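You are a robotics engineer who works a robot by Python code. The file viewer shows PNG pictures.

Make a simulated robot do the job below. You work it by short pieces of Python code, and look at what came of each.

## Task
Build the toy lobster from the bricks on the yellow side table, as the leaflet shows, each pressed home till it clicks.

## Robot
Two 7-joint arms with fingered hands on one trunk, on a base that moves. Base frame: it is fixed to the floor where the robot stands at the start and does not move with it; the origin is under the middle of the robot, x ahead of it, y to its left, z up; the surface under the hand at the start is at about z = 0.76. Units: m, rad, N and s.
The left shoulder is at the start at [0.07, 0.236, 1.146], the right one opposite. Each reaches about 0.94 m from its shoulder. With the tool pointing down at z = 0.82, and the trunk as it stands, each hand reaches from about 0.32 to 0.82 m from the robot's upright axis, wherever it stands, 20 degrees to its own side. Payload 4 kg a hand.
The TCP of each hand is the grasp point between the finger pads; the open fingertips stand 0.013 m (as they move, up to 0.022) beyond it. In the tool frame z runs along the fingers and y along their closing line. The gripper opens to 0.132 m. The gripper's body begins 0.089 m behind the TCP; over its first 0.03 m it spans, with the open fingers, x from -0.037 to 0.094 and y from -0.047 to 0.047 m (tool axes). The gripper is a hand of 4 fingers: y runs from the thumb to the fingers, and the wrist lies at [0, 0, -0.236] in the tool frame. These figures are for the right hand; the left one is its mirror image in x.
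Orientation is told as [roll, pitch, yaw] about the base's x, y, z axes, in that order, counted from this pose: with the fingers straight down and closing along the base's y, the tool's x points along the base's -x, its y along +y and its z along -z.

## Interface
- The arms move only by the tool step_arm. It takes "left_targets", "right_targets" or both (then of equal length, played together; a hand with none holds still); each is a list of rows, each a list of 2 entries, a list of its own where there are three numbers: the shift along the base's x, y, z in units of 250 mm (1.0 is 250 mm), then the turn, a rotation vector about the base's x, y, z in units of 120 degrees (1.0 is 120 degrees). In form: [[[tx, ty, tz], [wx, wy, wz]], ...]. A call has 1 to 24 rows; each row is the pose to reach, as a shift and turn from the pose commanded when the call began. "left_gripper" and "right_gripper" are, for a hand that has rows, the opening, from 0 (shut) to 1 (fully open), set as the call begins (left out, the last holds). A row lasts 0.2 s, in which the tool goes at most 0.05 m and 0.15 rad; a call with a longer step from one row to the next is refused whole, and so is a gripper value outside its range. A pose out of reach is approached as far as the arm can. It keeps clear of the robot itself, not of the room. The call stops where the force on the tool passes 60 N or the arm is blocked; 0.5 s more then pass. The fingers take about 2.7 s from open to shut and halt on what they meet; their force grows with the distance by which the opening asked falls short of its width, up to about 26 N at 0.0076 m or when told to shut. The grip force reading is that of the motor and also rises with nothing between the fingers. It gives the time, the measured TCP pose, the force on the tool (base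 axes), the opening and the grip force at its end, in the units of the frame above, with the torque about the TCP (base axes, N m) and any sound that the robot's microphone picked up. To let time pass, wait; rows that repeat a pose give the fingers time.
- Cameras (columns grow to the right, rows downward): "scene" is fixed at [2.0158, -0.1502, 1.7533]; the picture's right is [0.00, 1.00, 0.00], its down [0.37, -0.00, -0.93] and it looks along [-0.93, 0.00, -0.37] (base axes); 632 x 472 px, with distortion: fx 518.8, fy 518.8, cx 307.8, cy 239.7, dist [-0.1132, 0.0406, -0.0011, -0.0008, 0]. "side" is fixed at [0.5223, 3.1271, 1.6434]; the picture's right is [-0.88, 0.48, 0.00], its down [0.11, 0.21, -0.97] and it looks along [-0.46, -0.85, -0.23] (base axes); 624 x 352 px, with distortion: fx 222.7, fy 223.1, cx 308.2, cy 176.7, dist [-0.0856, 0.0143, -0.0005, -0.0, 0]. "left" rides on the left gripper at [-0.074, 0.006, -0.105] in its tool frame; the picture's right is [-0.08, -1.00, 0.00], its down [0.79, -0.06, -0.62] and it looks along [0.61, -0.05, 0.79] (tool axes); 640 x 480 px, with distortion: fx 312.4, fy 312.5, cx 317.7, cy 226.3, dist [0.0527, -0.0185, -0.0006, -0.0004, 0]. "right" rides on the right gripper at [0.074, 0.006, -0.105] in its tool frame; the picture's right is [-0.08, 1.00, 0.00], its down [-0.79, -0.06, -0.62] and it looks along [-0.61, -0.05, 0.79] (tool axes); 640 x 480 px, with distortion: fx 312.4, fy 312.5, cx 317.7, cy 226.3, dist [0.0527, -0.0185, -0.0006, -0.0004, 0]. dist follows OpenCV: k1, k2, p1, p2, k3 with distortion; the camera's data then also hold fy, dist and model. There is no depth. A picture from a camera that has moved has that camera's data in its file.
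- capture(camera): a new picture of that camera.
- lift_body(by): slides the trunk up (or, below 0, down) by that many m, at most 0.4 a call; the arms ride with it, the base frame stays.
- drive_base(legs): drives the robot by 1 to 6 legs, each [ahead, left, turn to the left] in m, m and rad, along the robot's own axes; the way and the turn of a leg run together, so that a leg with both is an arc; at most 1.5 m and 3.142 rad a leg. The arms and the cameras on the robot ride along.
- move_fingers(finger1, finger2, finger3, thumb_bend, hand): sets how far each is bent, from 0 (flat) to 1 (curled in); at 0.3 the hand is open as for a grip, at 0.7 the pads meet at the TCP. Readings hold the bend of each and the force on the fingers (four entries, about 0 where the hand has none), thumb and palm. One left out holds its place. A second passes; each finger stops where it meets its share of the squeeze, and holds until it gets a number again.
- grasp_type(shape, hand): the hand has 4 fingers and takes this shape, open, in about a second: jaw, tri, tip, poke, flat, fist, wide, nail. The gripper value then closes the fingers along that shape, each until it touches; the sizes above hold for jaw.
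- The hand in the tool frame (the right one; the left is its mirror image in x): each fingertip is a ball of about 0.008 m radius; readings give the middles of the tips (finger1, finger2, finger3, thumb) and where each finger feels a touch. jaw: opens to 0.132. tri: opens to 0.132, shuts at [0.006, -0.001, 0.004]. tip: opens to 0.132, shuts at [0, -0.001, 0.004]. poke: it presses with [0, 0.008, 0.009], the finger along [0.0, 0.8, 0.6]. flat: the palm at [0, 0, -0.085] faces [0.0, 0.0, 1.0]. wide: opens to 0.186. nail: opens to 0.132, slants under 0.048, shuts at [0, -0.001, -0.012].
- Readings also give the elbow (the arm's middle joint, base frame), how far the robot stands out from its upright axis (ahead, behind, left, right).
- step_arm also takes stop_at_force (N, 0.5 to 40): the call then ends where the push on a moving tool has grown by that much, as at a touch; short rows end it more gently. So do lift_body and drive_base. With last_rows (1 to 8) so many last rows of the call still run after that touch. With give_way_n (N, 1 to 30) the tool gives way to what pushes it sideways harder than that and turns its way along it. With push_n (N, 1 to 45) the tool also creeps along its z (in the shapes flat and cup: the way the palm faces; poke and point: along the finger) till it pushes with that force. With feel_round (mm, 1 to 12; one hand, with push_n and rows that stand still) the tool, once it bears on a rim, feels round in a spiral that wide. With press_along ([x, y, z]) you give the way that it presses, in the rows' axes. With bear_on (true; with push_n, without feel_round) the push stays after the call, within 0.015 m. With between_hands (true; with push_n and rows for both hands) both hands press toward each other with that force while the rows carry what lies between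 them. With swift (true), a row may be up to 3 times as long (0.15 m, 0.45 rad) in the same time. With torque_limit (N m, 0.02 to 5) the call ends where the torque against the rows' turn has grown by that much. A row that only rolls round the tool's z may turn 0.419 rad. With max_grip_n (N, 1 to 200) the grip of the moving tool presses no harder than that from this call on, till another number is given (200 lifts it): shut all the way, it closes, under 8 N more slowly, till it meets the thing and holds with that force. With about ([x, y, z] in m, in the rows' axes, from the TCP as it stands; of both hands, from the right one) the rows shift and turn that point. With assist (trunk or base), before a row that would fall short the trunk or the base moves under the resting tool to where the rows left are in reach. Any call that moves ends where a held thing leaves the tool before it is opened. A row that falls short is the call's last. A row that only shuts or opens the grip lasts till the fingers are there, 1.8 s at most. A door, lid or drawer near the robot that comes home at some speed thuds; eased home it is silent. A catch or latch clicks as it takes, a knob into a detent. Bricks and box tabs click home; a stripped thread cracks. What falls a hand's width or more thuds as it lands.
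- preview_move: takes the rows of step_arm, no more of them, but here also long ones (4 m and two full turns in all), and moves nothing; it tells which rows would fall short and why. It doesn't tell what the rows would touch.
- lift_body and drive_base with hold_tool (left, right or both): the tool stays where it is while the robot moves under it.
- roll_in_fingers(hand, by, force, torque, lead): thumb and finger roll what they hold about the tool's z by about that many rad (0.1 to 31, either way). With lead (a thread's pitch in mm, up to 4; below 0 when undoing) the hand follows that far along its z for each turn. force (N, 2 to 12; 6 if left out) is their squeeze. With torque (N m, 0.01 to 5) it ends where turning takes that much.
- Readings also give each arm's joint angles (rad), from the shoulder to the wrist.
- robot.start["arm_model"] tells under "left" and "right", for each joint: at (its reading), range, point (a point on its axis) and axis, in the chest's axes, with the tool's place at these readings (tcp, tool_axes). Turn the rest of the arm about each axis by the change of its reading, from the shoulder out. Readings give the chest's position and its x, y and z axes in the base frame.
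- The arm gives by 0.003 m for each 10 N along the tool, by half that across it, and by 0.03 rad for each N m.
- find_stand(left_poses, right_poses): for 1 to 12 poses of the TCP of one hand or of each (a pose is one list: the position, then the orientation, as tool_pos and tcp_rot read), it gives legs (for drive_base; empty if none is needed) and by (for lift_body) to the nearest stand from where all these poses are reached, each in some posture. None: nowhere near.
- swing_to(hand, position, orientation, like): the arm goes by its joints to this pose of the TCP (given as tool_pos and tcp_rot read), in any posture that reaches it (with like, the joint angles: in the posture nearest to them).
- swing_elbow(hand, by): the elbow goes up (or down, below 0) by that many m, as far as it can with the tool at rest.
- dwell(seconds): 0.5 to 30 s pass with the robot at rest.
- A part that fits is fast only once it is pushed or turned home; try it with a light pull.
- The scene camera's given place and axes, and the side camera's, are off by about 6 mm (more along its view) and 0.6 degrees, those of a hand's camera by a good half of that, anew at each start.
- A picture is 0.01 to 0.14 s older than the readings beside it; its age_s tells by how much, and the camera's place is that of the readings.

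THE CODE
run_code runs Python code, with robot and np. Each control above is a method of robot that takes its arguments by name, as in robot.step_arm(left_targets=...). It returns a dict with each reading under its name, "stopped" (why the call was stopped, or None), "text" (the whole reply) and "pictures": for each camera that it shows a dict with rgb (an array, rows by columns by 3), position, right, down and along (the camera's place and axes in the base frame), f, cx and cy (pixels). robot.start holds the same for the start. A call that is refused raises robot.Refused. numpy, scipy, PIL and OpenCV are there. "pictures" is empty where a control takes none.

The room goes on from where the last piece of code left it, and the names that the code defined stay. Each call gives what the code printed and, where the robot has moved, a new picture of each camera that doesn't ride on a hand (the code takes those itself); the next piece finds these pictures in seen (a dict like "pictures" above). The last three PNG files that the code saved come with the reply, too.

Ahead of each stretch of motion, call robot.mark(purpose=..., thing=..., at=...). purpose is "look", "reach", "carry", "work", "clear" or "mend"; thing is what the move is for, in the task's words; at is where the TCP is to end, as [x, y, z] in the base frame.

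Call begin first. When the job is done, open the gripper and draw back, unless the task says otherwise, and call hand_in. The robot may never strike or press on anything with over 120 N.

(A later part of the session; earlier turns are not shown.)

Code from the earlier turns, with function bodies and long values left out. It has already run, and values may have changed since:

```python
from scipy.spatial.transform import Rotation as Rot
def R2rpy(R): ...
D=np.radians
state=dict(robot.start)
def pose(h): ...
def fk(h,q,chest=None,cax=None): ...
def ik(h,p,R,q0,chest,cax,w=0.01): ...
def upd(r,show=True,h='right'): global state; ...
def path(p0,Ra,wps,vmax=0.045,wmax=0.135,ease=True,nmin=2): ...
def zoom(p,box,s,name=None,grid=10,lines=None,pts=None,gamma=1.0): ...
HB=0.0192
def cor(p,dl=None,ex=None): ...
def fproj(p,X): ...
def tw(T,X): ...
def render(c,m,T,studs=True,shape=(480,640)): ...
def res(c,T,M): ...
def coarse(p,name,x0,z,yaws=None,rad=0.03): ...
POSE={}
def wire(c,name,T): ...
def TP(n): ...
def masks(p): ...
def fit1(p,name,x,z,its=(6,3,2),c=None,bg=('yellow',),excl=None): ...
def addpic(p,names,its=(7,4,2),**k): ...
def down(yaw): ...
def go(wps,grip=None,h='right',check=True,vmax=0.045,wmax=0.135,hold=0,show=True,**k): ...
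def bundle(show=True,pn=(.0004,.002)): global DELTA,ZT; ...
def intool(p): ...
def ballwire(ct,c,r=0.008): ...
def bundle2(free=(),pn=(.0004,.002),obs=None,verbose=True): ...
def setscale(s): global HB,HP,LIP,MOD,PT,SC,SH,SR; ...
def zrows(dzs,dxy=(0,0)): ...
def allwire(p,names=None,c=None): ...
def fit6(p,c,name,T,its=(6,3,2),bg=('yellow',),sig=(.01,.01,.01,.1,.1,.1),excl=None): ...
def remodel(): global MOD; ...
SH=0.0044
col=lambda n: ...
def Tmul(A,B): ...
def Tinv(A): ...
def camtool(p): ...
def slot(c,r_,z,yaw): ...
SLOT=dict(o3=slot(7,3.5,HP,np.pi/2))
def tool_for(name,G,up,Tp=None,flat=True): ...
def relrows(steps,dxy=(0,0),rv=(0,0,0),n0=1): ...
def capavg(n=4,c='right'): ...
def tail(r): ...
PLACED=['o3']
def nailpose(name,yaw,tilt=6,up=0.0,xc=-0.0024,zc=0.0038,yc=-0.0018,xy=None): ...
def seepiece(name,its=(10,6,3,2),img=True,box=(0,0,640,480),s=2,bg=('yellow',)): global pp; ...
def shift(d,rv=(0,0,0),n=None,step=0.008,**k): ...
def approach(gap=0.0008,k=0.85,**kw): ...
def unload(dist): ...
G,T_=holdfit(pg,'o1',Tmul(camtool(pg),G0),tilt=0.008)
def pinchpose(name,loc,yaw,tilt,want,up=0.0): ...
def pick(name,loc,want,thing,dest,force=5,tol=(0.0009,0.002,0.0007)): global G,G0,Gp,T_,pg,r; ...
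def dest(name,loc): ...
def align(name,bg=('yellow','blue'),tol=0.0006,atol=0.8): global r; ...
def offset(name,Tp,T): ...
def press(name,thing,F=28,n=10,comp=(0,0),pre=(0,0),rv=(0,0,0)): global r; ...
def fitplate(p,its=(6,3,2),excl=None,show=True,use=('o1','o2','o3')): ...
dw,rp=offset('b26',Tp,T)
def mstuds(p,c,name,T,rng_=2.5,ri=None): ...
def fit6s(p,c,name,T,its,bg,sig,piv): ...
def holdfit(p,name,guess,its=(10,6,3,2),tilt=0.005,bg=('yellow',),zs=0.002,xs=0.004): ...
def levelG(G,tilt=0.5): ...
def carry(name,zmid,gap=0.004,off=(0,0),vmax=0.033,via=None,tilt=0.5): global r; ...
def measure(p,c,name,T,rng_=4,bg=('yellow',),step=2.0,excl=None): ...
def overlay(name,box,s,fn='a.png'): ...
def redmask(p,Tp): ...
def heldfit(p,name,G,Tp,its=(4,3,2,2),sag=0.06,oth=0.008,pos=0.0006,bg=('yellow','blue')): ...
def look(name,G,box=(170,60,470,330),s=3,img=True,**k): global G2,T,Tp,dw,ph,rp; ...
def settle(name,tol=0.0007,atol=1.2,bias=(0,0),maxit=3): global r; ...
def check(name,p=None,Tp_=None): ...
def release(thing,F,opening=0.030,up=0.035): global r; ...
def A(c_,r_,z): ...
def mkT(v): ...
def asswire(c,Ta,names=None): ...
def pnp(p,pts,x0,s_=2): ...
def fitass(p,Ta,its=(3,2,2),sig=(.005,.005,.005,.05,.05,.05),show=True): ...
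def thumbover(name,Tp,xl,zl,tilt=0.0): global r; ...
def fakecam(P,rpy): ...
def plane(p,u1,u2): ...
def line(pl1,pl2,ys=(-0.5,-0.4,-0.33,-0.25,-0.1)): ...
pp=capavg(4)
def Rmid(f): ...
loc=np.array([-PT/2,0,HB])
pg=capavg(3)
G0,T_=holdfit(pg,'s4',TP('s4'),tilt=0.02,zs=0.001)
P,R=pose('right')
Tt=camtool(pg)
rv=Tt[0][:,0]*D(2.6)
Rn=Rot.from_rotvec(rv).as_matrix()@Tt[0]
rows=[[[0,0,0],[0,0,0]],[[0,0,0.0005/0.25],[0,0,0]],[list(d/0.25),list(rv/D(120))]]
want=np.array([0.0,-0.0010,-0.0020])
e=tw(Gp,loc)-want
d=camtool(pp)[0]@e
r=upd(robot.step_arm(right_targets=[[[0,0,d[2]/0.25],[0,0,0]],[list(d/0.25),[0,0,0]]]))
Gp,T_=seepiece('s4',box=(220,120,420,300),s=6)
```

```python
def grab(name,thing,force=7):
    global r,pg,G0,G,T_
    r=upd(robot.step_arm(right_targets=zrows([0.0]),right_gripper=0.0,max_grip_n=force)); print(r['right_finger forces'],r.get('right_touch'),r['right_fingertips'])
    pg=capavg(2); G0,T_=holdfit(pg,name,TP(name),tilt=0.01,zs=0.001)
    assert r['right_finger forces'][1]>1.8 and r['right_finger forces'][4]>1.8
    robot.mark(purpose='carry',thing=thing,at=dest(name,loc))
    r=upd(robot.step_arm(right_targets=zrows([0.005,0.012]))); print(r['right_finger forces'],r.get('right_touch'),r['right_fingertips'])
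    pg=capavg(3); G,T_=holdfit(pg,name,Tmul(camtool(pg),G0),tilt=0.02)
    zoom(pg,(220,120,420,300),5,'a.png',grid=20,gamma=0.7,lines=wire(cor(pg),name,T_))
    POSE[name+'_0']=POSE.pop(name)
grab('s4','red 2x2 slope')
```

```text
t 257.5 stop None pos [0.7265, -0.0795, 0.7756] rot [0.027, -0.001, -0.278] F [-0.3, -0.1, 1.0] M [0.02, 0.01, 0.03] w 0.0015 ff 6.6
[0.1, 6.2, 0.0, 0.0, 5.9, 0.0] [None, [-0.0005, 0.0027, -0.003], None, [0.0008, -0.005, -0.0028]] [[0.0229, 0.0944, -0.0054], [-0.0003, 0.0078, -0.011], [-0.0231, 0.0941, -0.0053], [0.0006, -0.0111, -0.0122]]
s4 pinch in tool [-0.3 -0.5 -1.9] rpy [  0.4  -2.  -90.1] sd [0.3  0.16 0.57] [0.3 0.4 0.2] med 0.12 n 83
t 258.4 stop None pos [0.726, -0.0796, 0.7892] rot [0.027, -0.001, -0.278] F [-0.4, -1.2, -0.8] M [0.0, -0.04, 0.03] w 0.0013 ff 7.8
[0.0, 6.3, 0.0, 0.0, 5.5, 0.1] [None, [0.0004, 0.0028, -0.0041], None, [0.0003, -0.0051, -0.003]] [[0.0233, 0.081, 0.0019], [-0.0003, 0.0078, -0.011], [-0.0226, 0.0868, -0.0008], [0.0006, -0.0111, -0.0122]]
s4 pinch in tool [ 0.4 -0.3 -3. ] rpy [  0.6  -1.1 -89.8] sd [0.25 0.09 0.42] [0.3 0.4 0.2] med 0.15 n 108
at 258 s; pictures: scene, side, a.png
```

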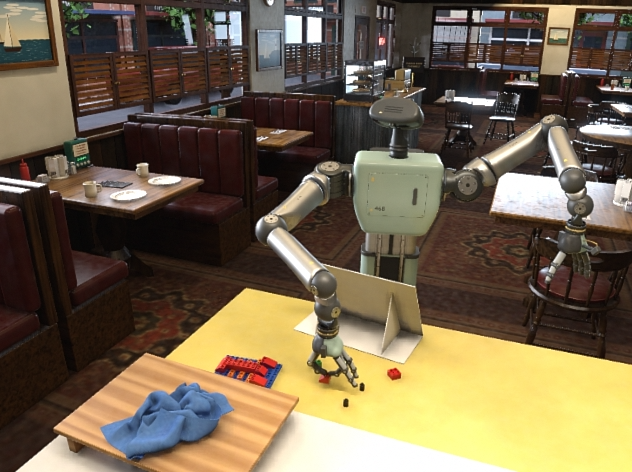

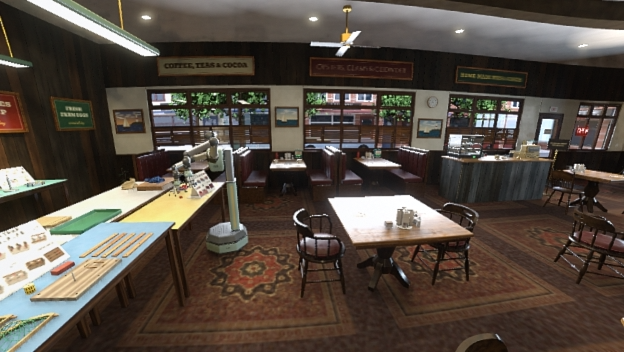

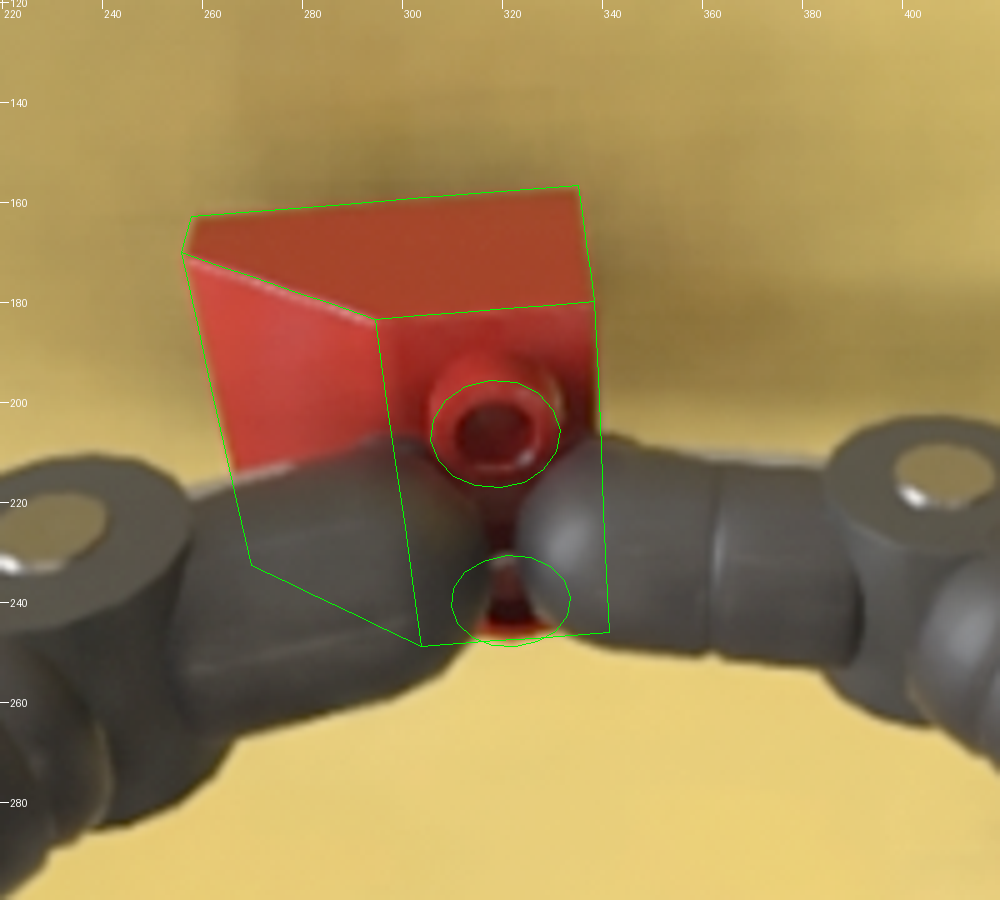

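```python
tp,tR=tool_for('s4',G,SH+0.004); print(tp,np.degrees(R2rpy(tR)))
P,R=pose('right')
wps=[(np.r_[P[:2]+(tp[:2]-P[:2])*0.2,0.826],R),(np.r_[P[:2]+(tp[:2]-P[:2])*0.96,0.826],tR),(tp,tR)]
r=go(wps,vmax=0.032); print(r['right_finger forces'],r.get('right_touch'),r['right_fingertips'])
look('s4',G,box=(140,40,500,340),s=3)
```

```text
[ 0.662  -0.3677  0.8157] [  1.1221   0.5749 -15.3363]
t 261.7 stop None pos [0.6621, -0.3674, 0.8146] rot [0.019, 0.008, -0.267] F [-0.5, -0.5, -0.7] M [-0.03, 0.01, 0.0] w 0.0013 ff 6.5
[0.0, 6.9, 0.1, 0.0, 5.7, 0.0] [None, [0.0003, 0.0037, -0.0038], None, [0.001, -0.0054, -0.0024]] [[0.0233, 0.0778, 0.0044], [-0.0003, 0.0078, -0.011], [-0.0226, 0.0868, -0.0008], [0.0006, -0.0111, -0.0122]]
plate [ 0.6707 -0.3305  0.7621] [ 0.03 -0.04 74.66] sd [0.07 0.07 0.09] med 0.15 n 275
s4 pinch in tool [ 0.4 -0.4 -2.8] rpy [ -0.1  -1.1 -89.9] med 0.21 n 28
s4 off slot: pinch [-0.3   0.08  5.25] base [-0.28 -0.04  5.26] low 5.1 rpy [-0.45 -0.07  0.16]
at 262 s; pictures: scene, side, a.png
```

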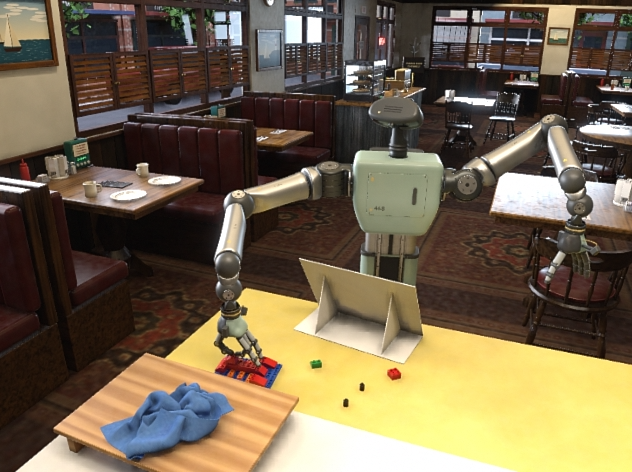

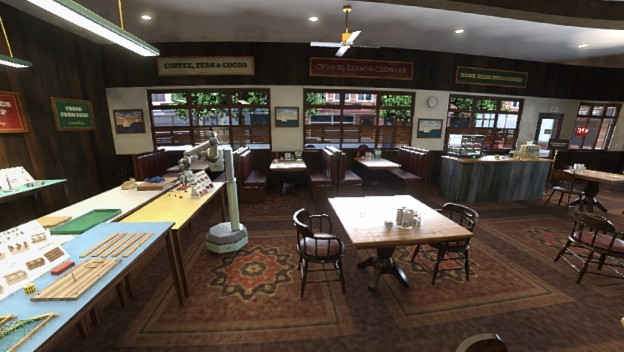

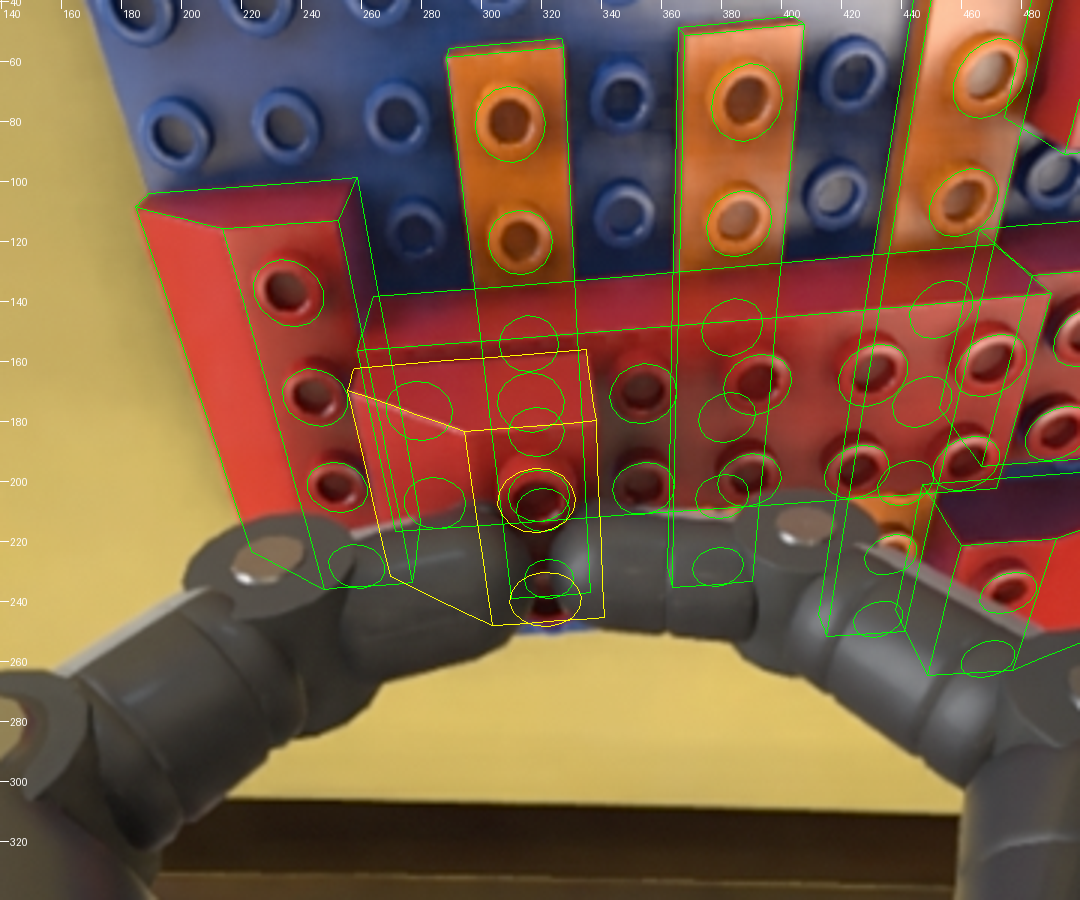

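```python
press('s4','red 2x2 slope',F=30,n=10,pre=-dw[:2]*0.8)
print(r['right_fingertips'])
ph=capavg(3); Tp,_=fitplate(ph)
T=Tmul(Tp,SLOT['s4']); c=cor(ph)
zoom(ph,(200,100,440,300),5,'a.png',grid=20,gamma=0.8,lines=[(l,(255,255,0)) for l in wire(c,'s4',T)])
zoom(ph,(200,100,440,300),5,'b.png',grid=20,gamma=0.8)
```

```text
t 263.9 stop None pos [0.6617, -0.3661, 0.8059] rot [0.017, 0.0, -0.272] F [-5.6, -1.3, 30.1] M [-0.03, 0.0, 0.0] w 0.0086 ff 6.5
[0.0, 24.3, 0.1, 0.1, 31.4, 0.0] [None, [0.0006, 0.0046, -0.0059], None, [0.0027, -0.0061, -0.0068]]
[]
[[0.0233, 0.0778, 0.0044], [0.0002, 0.0092, -0.0129], [-0.0226, 0.0868, -0.0008], [-0.0004, -0.0111, -0.0152]]
plate [ 0.6704 -0.3292  0.7611] [ 0.02 -0.06 74.91] sd [0.06 0.06 0.08] med 0.17 n 303
at 264 s; pictures: scene, side, a.png, b.png
```

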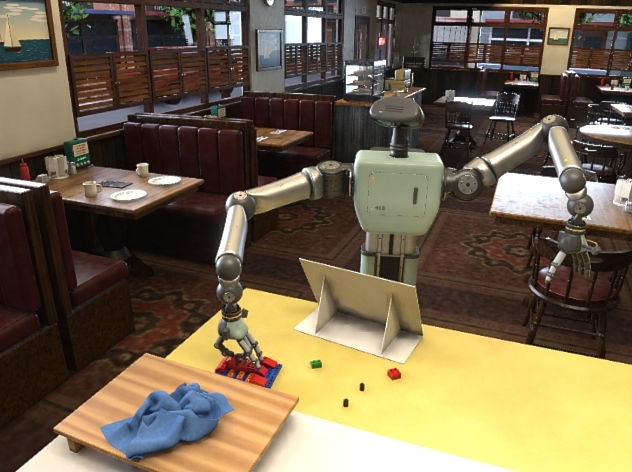

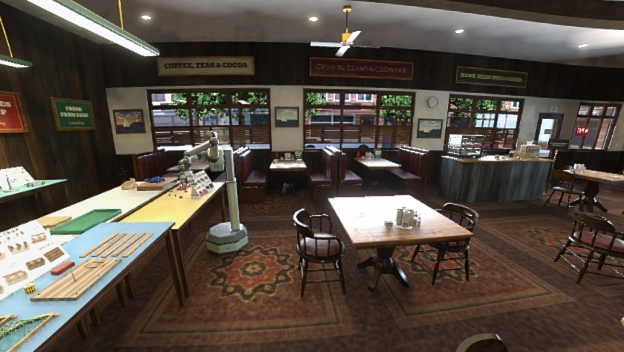

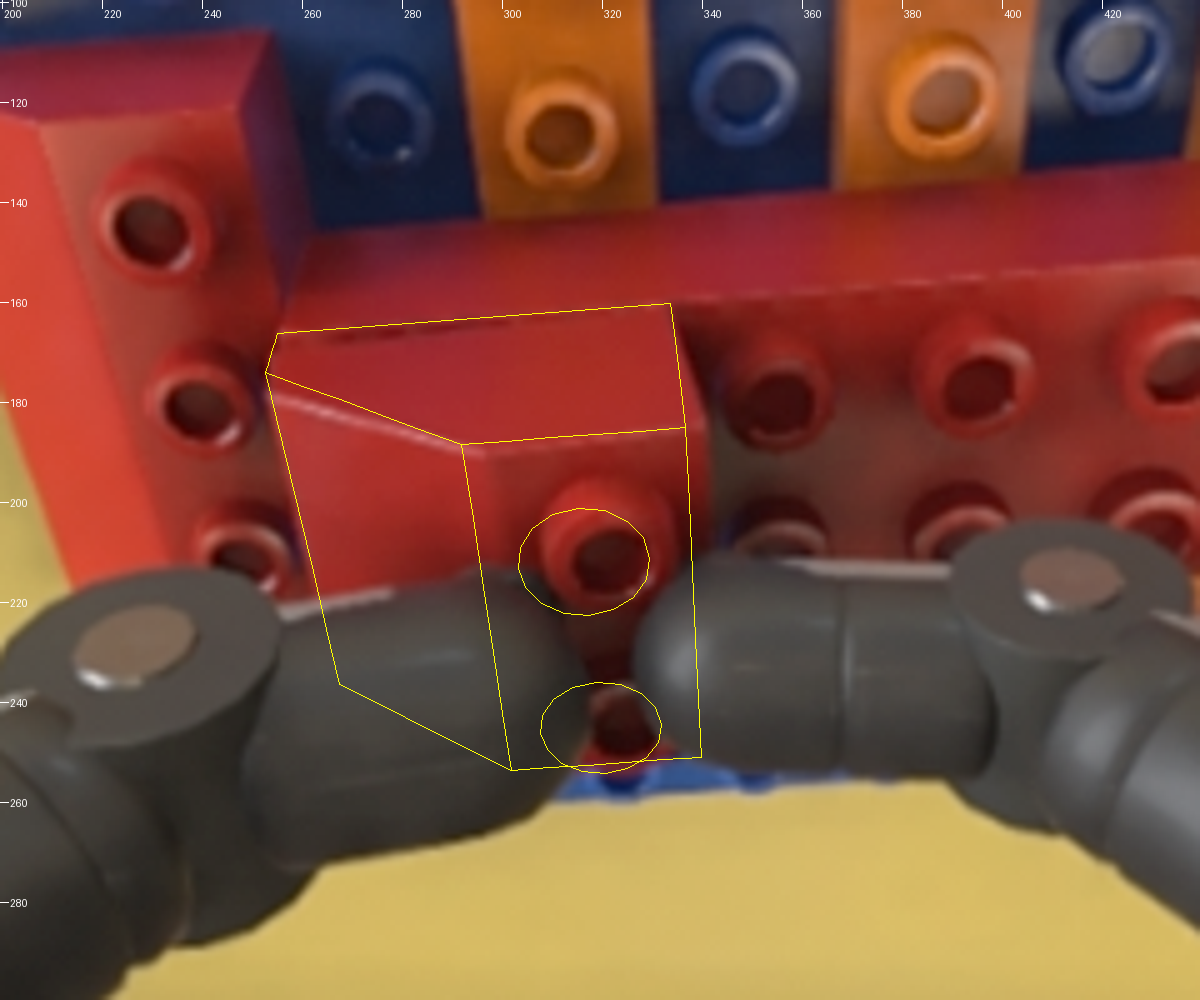

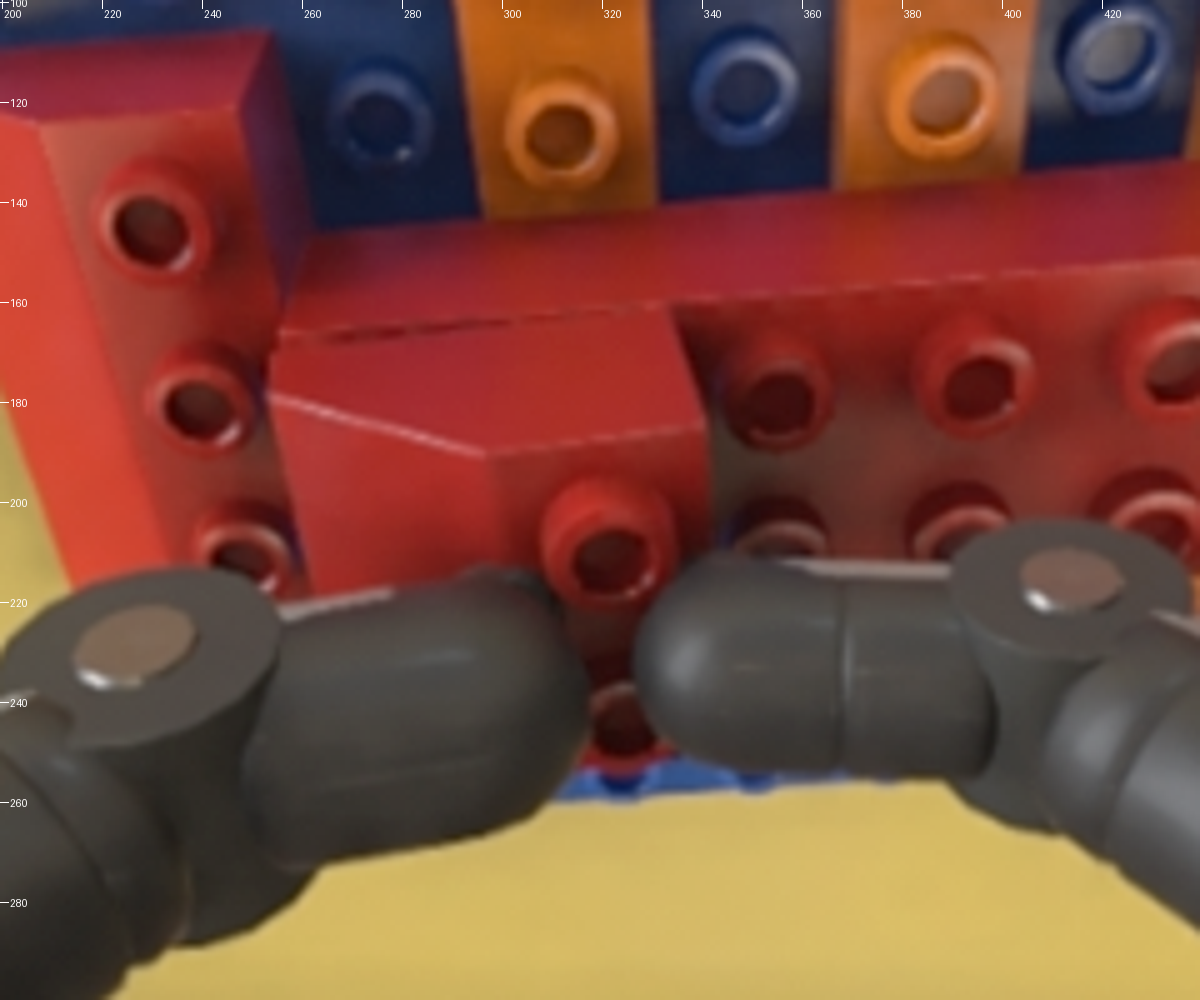

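```python
av=Tp[0][:,0]; bv=Tp[0][:,1]
rows=[[list((-av*s_+bv*s_*0.3)*[1,1,0]/0.25),[0,0,0]] for s_ in (0.001,0.002,0.003,0.004,0.004)]
r=upd(robot.step_arm(right_targets=rows,push_n=32)); print(r['right_finger forces'],r.get('right_touch')); tail(r)
ph=capavg(3); Tp,_=fitplate(ph)
T=Tmul(Tp,SLOT['s4']); c=cor(ph)
zoom(ph,(200,100,440,300),5,'a.png',grid=20,gamma=0.8,lines=[(l,(255,255,0)) for l in wire(c,'s4',T)])
```

```text
t 265.1 stop None pos [0.6635, -0.3681, 0.8052] rot [0.021, -0.005, -0.269] F [-3.2, 0.9, 30.1] M [0.02, -0.03, 0.0] w 0.0094 ff 6.8
[0.1, 34.2, 0.1, 0.1, 23.1, 0.1] [None, [-0.0003, 0.0066, -0.0072], None, [0.0012, -0.0058, -0.0069]]
[]
plate [ 0.6721 -0.3285  0.7607] [ 0.05 -0.14 74.79] sd [0.06 0.06 0.07] med 0.16 n 299
at 265 s; pictures: scene, side, a.png
```

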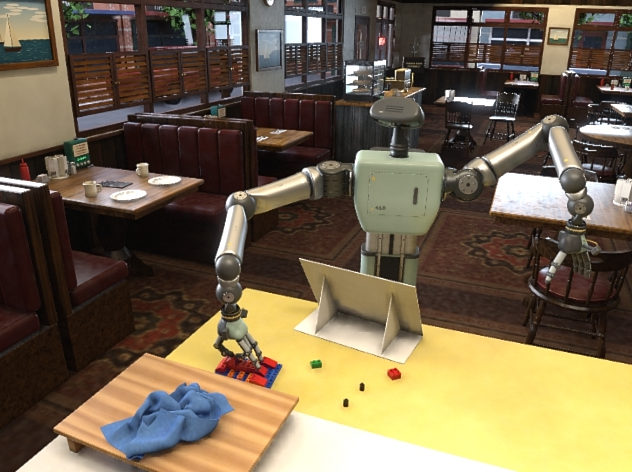

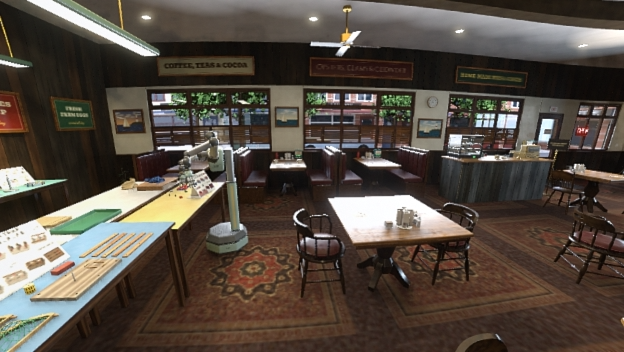

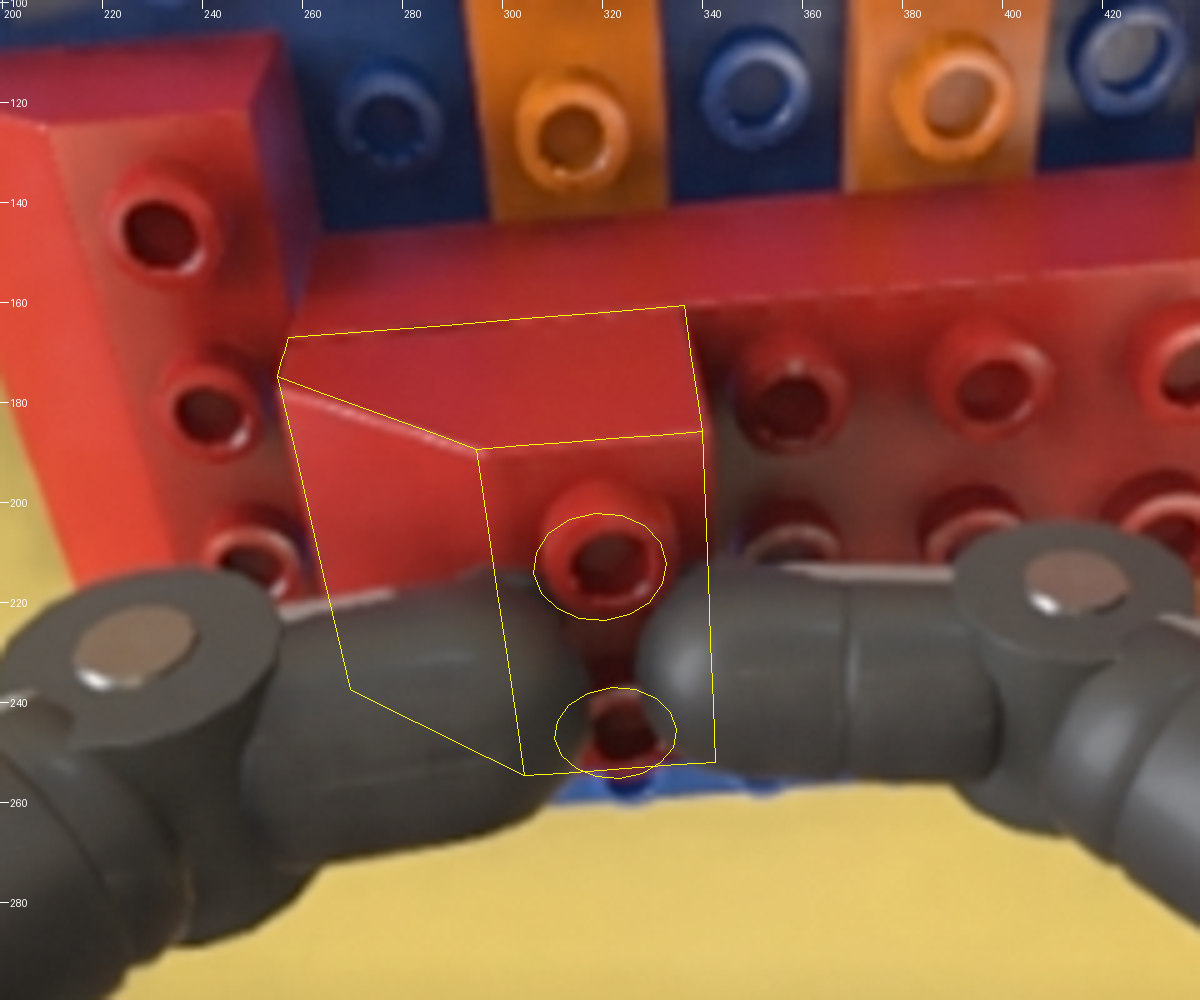

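```python
rows=[[list((-av*s_+bv*s_*0.15)*[1,1,0]/0.25),[0,0,0]] for s_ in (0.0015,0.003,0.0045,0.006,0.006)]
r=upd(robot.step_arm(right_targets=rows,push_n=33)); print(r['right_finger forces'],r.get('right_touch')); tail(r)
ph=capavg(3); Tp,_=fitplate(ph)
T=Tmul(Tp,SLOT['s4']); c=cor(ph)
zoom(ph,(200,100,440,300),5,'a.png',grid=20,gamma=0.8,lines=[(l,(255,255,0)) for l in wire(c,'s4',T)])
```

```text
t 266.3 stop None pos [0.6614, -0.37, 0.8039] rot [0.027, -0.004, -0.266] F [-0.9, 7.8, 32.3] M [0.08, 0.02, -0.08] w 0.0102 ff 7.3
[0.0, 40.3, 0.0, 0.1, 22.8, 0.1] [None, [-0.0002, 0.0079, -0.0071], None, [0.0011, -0.0056, -0.0081]]
['heard: click']
plate [ 0.6712 -0.33    0.7611] [ 0.07  0.01 74.88] sd [0.06 0.06 0.07] med 0.15 n 308
at 266 s; pictures: scene, side, a.png
```

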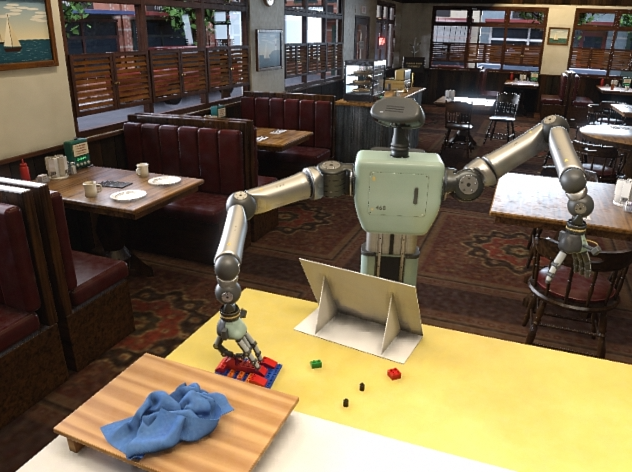

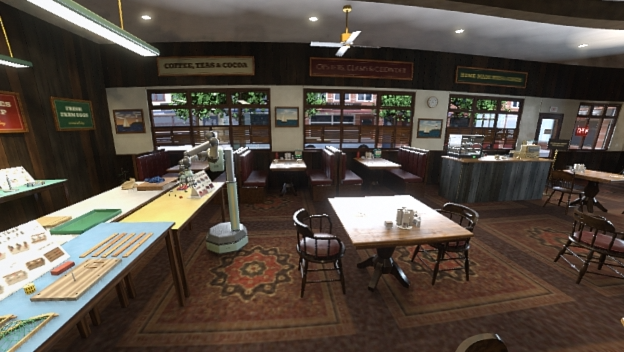

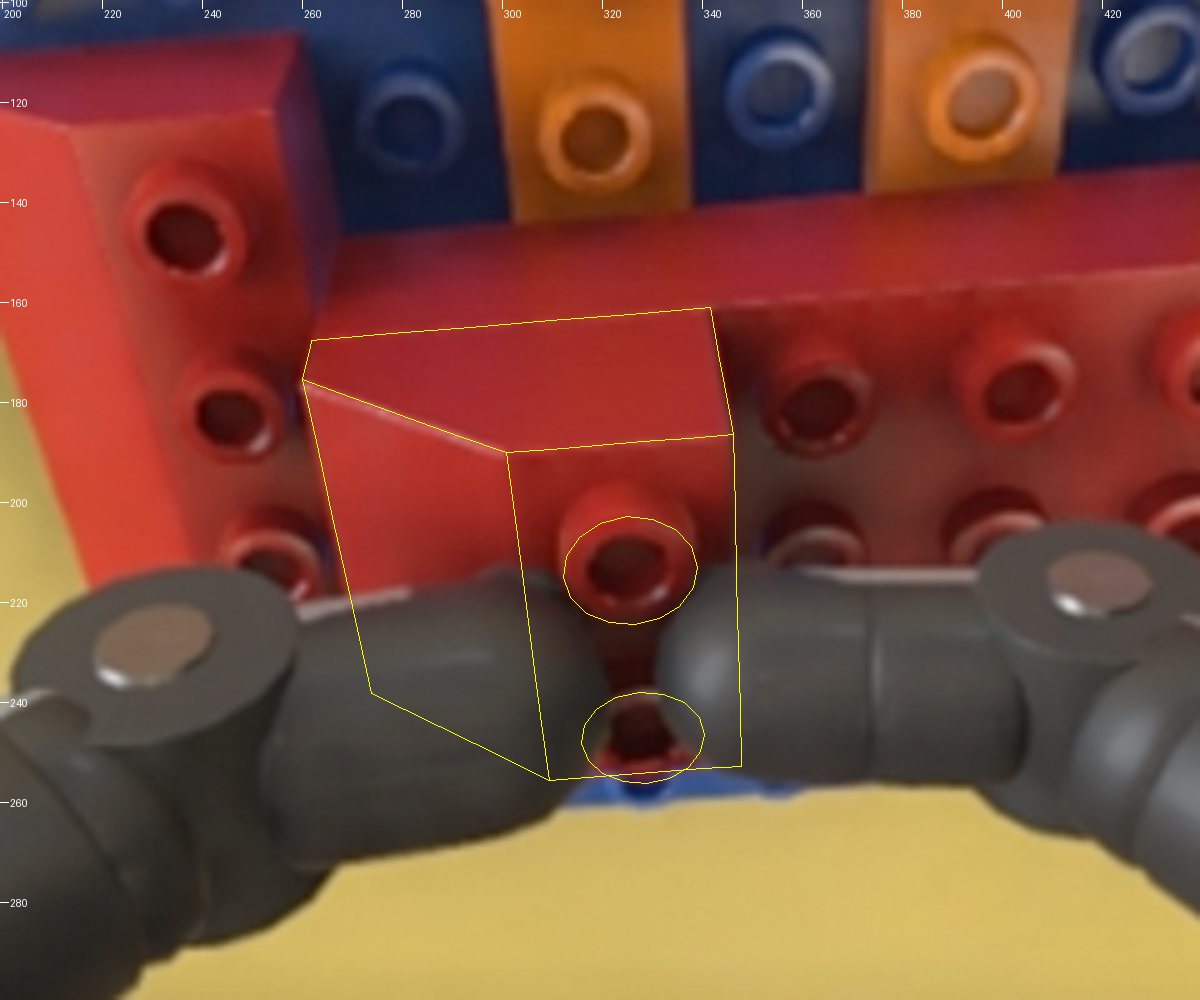

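```python
PLACED.append('s4')
P,R=pose('right'); robot.mark(purpose='clear',thing='red 2x2 slope',at=(P+[0,0,0.03]).tolist())
r=shift(av*0.006+np.array([0,0,0.016]),step=0.006); print(r['right_finger forces'],r.get('right_touch'))
r=upd(robot.step_arm(right_targets=zrows([0.0,0.0005,0.002,0.010,0.022]),right_gripper=0.025/0.132)); print(r['right_finger forces'],r.get('right_touch'),r['right_fingertips'])
ph=capavg(3); Tq=fitass(ph,Tp,its=(8,5,3,2))
Tp=Tq; overlay(None,(120,20,520,320),3)
print({k:v for k,v in state.items() if 'elbow' in k or 'chest' in k or 'joint' in k})
```

```text
t 267.5 stop None pos [0.6622, -0.3698, 0.8083] rot [0.019, 0.001, -0.266] F [1.7, 1.3, 7.0] M [-0.04, 0.0, 0.01] w 0.0041 ff 7.2
[0.0, 14.6, 0.0, 0.1, 7.8, 0.1] [None, [0.0004, 0.0037, -0.0048], None, [-0.0005, -0.0056, -0.0046]]
t 271.1 stop None pos [0.6587, -0.3695, 0.824] rot [0.017, 0.01, -0.266] F [0.4, 0.2, -0.2] M [0.02, 0.03, -0.03] w 0.0251 ff 0.1
[0.0, 0.0, 0.0, 0.0, 0.1, 0.1] None [[0.0234, 0.0998, -0.0087], [0.0003, 0.0212, -0.0112], [-0.023, 0.0936, -0.0051], [0.0002, -0.0226, -0.0139]]
assembly [ 0.6719 -0.3311  0.7618] [-0.15 -0.1  75.07] med 0.24 n 712
{'left_joint angles': [0.323, 2.248, -0.602, 2.112, -1.063, 0.44, -2.283], 'left_elbow': [0.2945, 0.6909, 1.4655], 'right_joint angles': [1.393, 1.031, -1.709, 1.26, -1.267, 0.019, 0.367], 'right_elbow': [0.3884, -0.3677, 1.2278], 'chest position': [0.1944, 0.1808, 1.2677], 'chest axes': [[0.9906, -0.1365, -0.0023], [0.1365, 0.9906, -0.0001], [0.0023, -0.0002, 1.0]], "right joints allow a turn about the tool's z of": [2.618, -3.665]}
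at 271 s; pictures: scene, side, a.png
```

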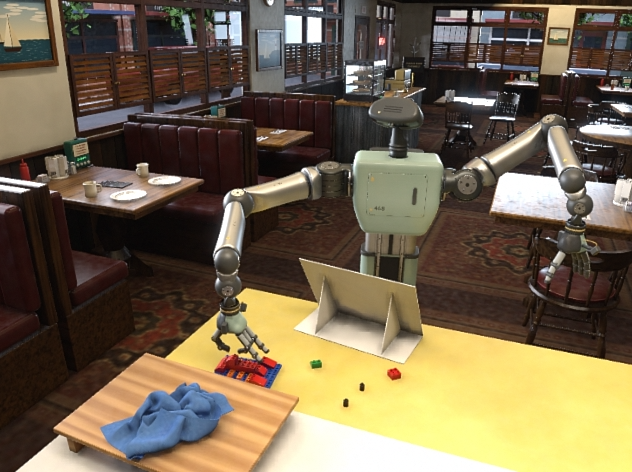

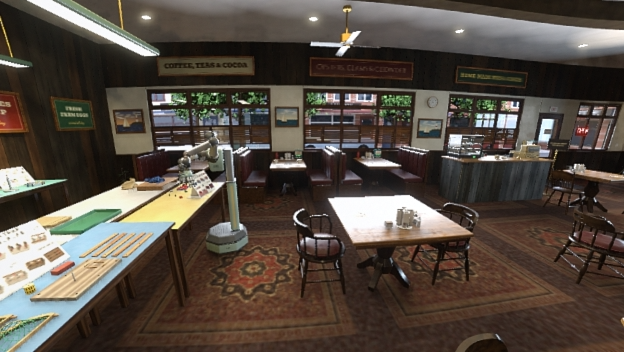

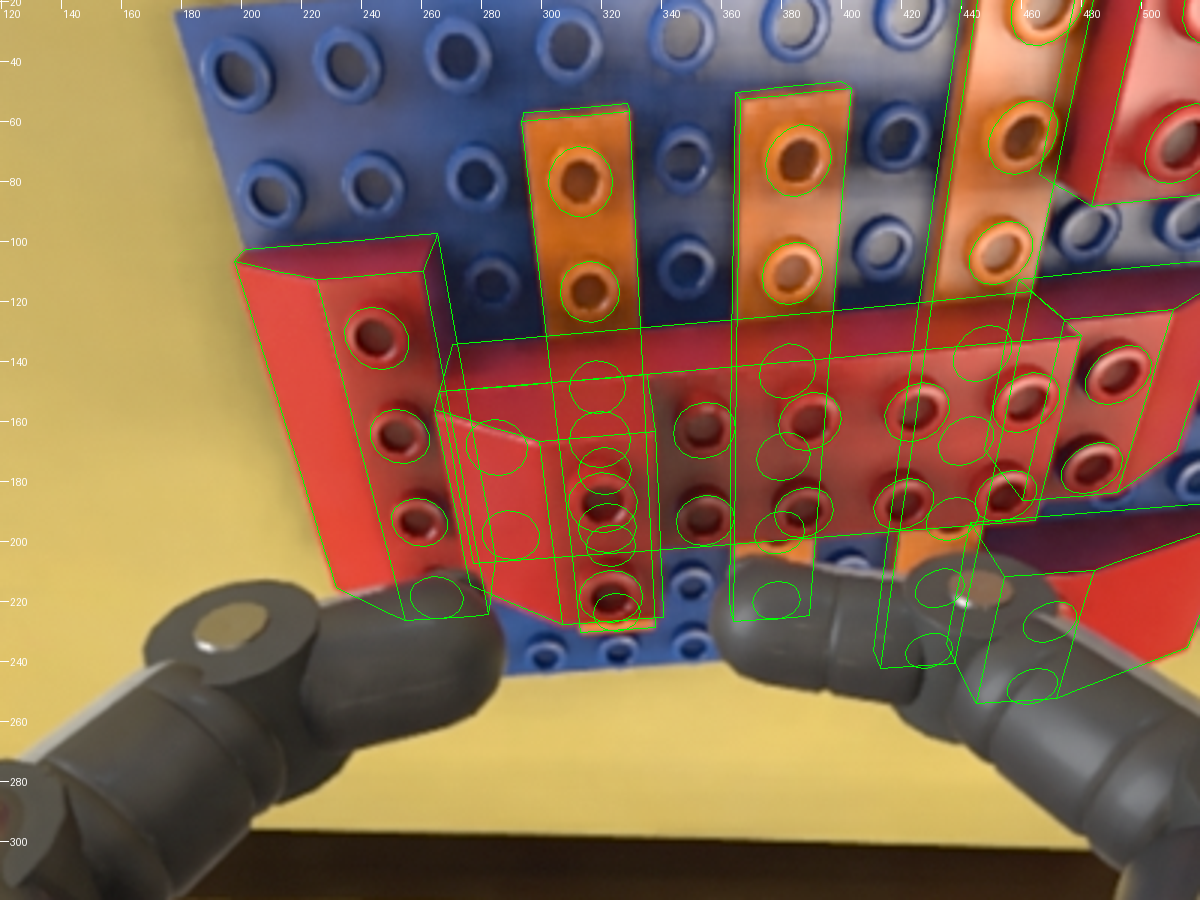

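```python
POSE['plate']=np.array([0.6715,-0.3308,D(74.95)])
name='r22'; loc=np.array([0,0,HB]); want=np.array([0.0,-0.0010,-0.0022])
tp,tR=pinchpose('r22',loc,POSE['r22'][2],1.0,want,up=0.0)
chest=np.array(state['chest position']); cax=np.array(state['chest axes']).T; q=np.array(state['right_joint angles'])
P,R=pose('right'); E0=np.array([0.36,-0.172,1.035]); E1=np.array([0.57,0.2,1.035]); Es=np.linspace(E0,E1,60)
for p_,R_ in path(P,R,[(np.r_[tp[:2],0.82],tR),(tp,tR)],vmax=0.08):
    q,e1,e2=ik('right',p_,R_,q,chest,cax); _,_,pts=fk('right',q,chest,cax); W=p_-R_[:,2]*0.236
    seg=np.r_[np.linspace(pts[1],pts[3],20),np.linspace(pts[3],W,20),np.linspace(W,p_,20)]
    d=np.linalg.norm(seg[:,None]-Es[None],axis=2).min(1); print(p_.round(3),'elbow',pts[3].round(3),'clear %.3f'%d.min(),d.argmin(),round(e1,4))
```

```text
[ 0.662 -0.323  0.824] elbow [ 0.397 -0.363  1.224] clear 0.220 10 0.0
[ 0.667 -0.245  0.823] elbow [ 0.418 -0.349  1.219] clear 0.214 11 0.0
[ 0.672 -0.167  0.822] elbow [ 0.449 -0.325  1.213] clear 0.205 11 0.0
[ 0.676 -0.089  0.822] elbow [ 0.486 -0.288  1.205] clear 0.198 12 0.0
[ 0.681 -0.011  0.821] elbow [ 0.521 -0.237  1.199] clear 0.195 12 0.0
[0.686 0.066 0.821] elbow [ 0.549 -0.176  1.194] clear 0.170 42 0.0
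[0.69  0.132 0.808] elbow [ 0.563 -0.114  1.187] clear 0.141 41 0.0
[0.69  0.132 0.777] elbow [ 0.56  -0.108  1.171] clear 0.142 36 0.0
at 271 s; pictures: none, as the robot has not moved
```

```python
want=np.array([0.0,-0.0010,-0.0020])
tp,tR=pinchpose('r22',loc,POSE['r22'][2],1.0,want,up=0.016)
robot.mark(purpose='reach',thing='red 2x2 brick',at=(tp-[0,0,0.016]).round(4).tolist())
P,R=pose('right')
def Rmid(f): return Rot.from_rotvec(Rot.from_matrix(tR@R.T).as_rotvec()*f).as_matrix()@R
r=go([(np.r_[P[:2]+(tp[:2]-P[:2])*0.15,0.832],Rmid(0.15)),(np.r_[P[:2]+(tp[:2]-P[:2])*0.94,0.812],tR),(tp,tR)],grip=0.022,vmax=0.042)
print(r['right_finger forces'],r.get('right_touch'),r['right_fingertips'],r['right_elbow'])
Gp,T_=seepiece('r22')
```

```text
t 275.0 stop None pos [0.691, 0.1301, 0.7932] rot [0.022, 0.0, 0.375] F [1.2, 0.1, 0.5] M [-0.02, 0.0, 0.04] w 0.0212 ff 0.1
[0.0, 0.1, 0.1, 0.0, 0.0, 0.0] None [[0.0235, 0.1026, -0.0126], [-0.0006, 0.0181, -0.0107], [-0.0235, 0.1029, -0.0129], [-0.0008, -0.021, -0.0123]] [0.5695, -0.1147, 1.1944]
r22 pinch in tool [-0.8 -1.  14.9] rpy [-1.2 -0.3 -0. ] sd [0.11 0.05 0.19] [0.2 0.2 0.2] med 0.15 n 195
r22 moved [ 0.4 -1.8  0. ]
at 275 s; pictures: scene, side, a.png
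```

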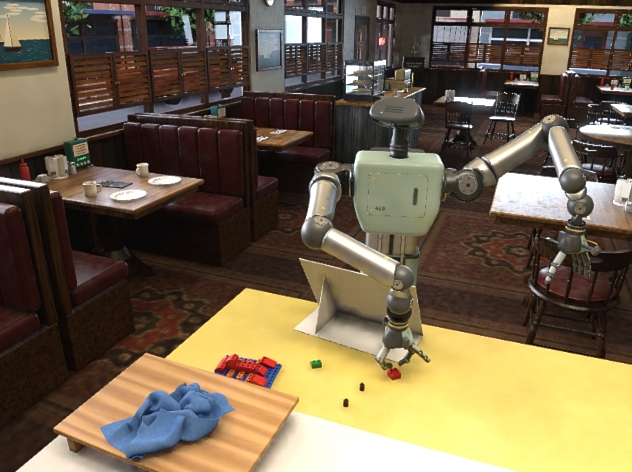

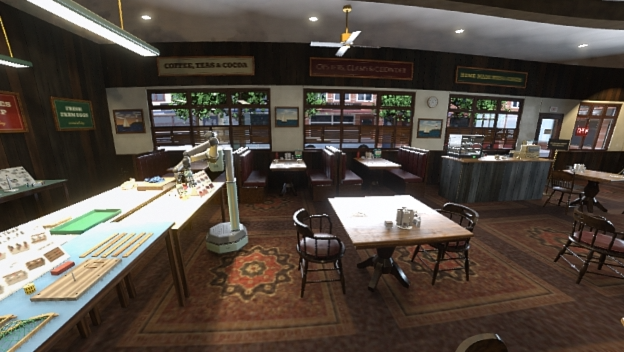

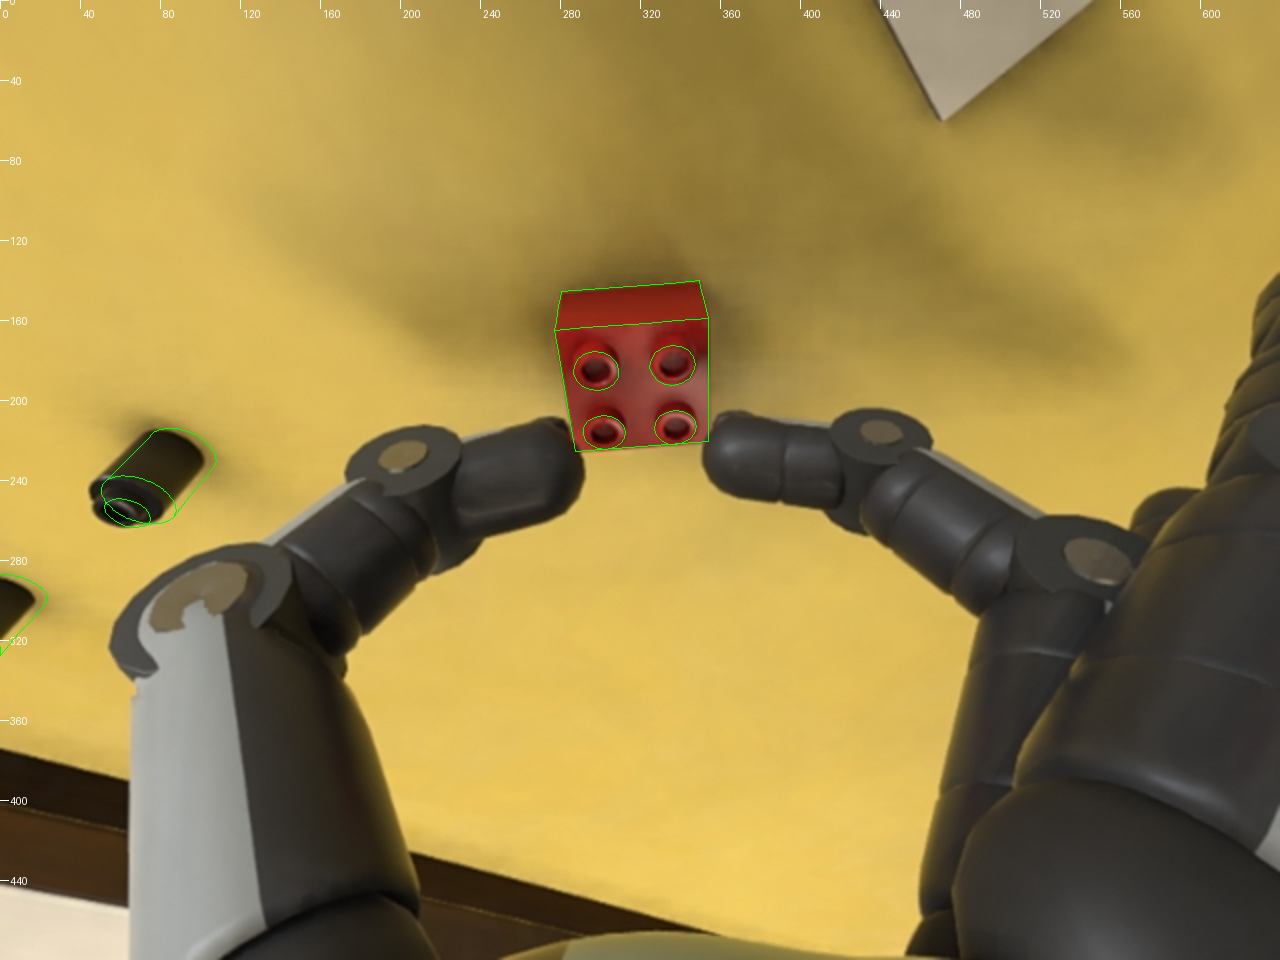

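```python
want=np.array([0.0,-0.0015,-0.0019])
def lower(name,want,tol=(0.0012,0.0015,0.0007)):
    global r,Gp,T_
    for i in range(3):
        e=tw(Gp,loc)-want; print('err',(e*1000).round(1))
        if i and np.all(np.abs(e)<=tol): return True
        r=shift(camtool(pp)[0]@e); print(r['right_finger forces'],r.get('right_touch'))
        Gp,T_=seepiece(name,img=False)
    e=tw(Gp,loc)-want; print('err',(e*1000).round(1)); return np.all(np.abs(e)<=np.array(tol)*1.3)
if lower('r22',want): grab('r22','red 2x2 brick')
```

```text
err [-0.8  0.5 16.8]
t 276.1 stop None pos [0.6916, 0.1316, 0.7772] rot [0.022, 0.002, 0.375] F [0.0, -0.7, -0.3] M [0.02, -0.04, -0.01] w 0.0212 ff 0.1
[0.1, 0.0, 0.0, 0.1, 0.0, 0.1] None
r22 pinch in tool [ 0.2 -1.2 -1. ] rpy [-1.2 -0.4  0.1] sd [0.1  0.05 0.16] [0.2 0.2 0.2] med 0.18 n 172
r22 moved [0.1 1.1 0.2]
err [0.2 0.3 0.9]
t 276.6 stop None pos [0.6909, 0.1305, 0.777] rot [0.022, 0.0, 0.375] F [0.1, -0.9, 0.1] M [0.02, 0.02, 0.0] w 0.0213 ff 0.1
[0.0, 0.1, 0.0, 0.0, 0.3, 0.0] [None, None, None, [-0.0038, -0.0132, -0.0033]]
r22 pinch in tool [ 0.1 -1.1 -1.8] rpy [-1.1 -0.4  0.1] sd [0.1  0.05 0.16] [0.2 0.2 0.2] med 0.21 n 169
r22 moved [-1.  -0.2  0. ]
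err [0.1 0.4 0.1]
t 277.7 stop None pos [0.6908, 0.1305, 0.777] rot [0.022, 0.0, 0.375] F [0.6, -1.1, 0.4] M [0.0, -0.03, -0.01] w 0.0169 ff 6.5
[0.1, 6.3, 0.0, 0.0, 5.9, 0.1] [None, [-0.0001, 0.011, -0.0033], None, [-0.0001, -0.0124, -0.0029]] [[0.0229, 0.0948, -0.0055], [-0.0001, 0.0156, -0.011], [-0.0235, 0.0949, -0.0061], [0.0001, -0.0193, -0.0128]]
r22 pinch in tool [-0.   0.  -2.2] rpy [-1.1 -0.8 -0. ] sd [0.1  0.06 0.16] [0.3 0.2 0.3] med 0.13 n 156
t 278.6 stop None pos [0.6894, 0.1317, 0.7888] rot [0.022, 0.0, 0.375] F [-0.2, -0.1, 0.2] M [-0.01, 0.01, -0.02] w 0.0158 ff 7.2
[0.0, 6.7, 0.0, 0.1, 6.1, 0.0] [None, [0.0011, 0.0111, -0.0029], None, [-0.0001, -0.0115, -0.0033]] [[0.0227, 0.0791, 0.0027], [0.0001, 0.016, -0.0104], [-0.0234, 0.0801, 0.0028], [0.0001, -0.0193, -0.0128]]
r22 pinch in tool [-0.  -0.1 -1.7] rpy [-1.2 -0.9 -0.1] sd [0.11 0.06 0.16] [0.3 0.3 0.3] med 0.16 n 153
at 279 s; pictures: scene, side, a.png
```

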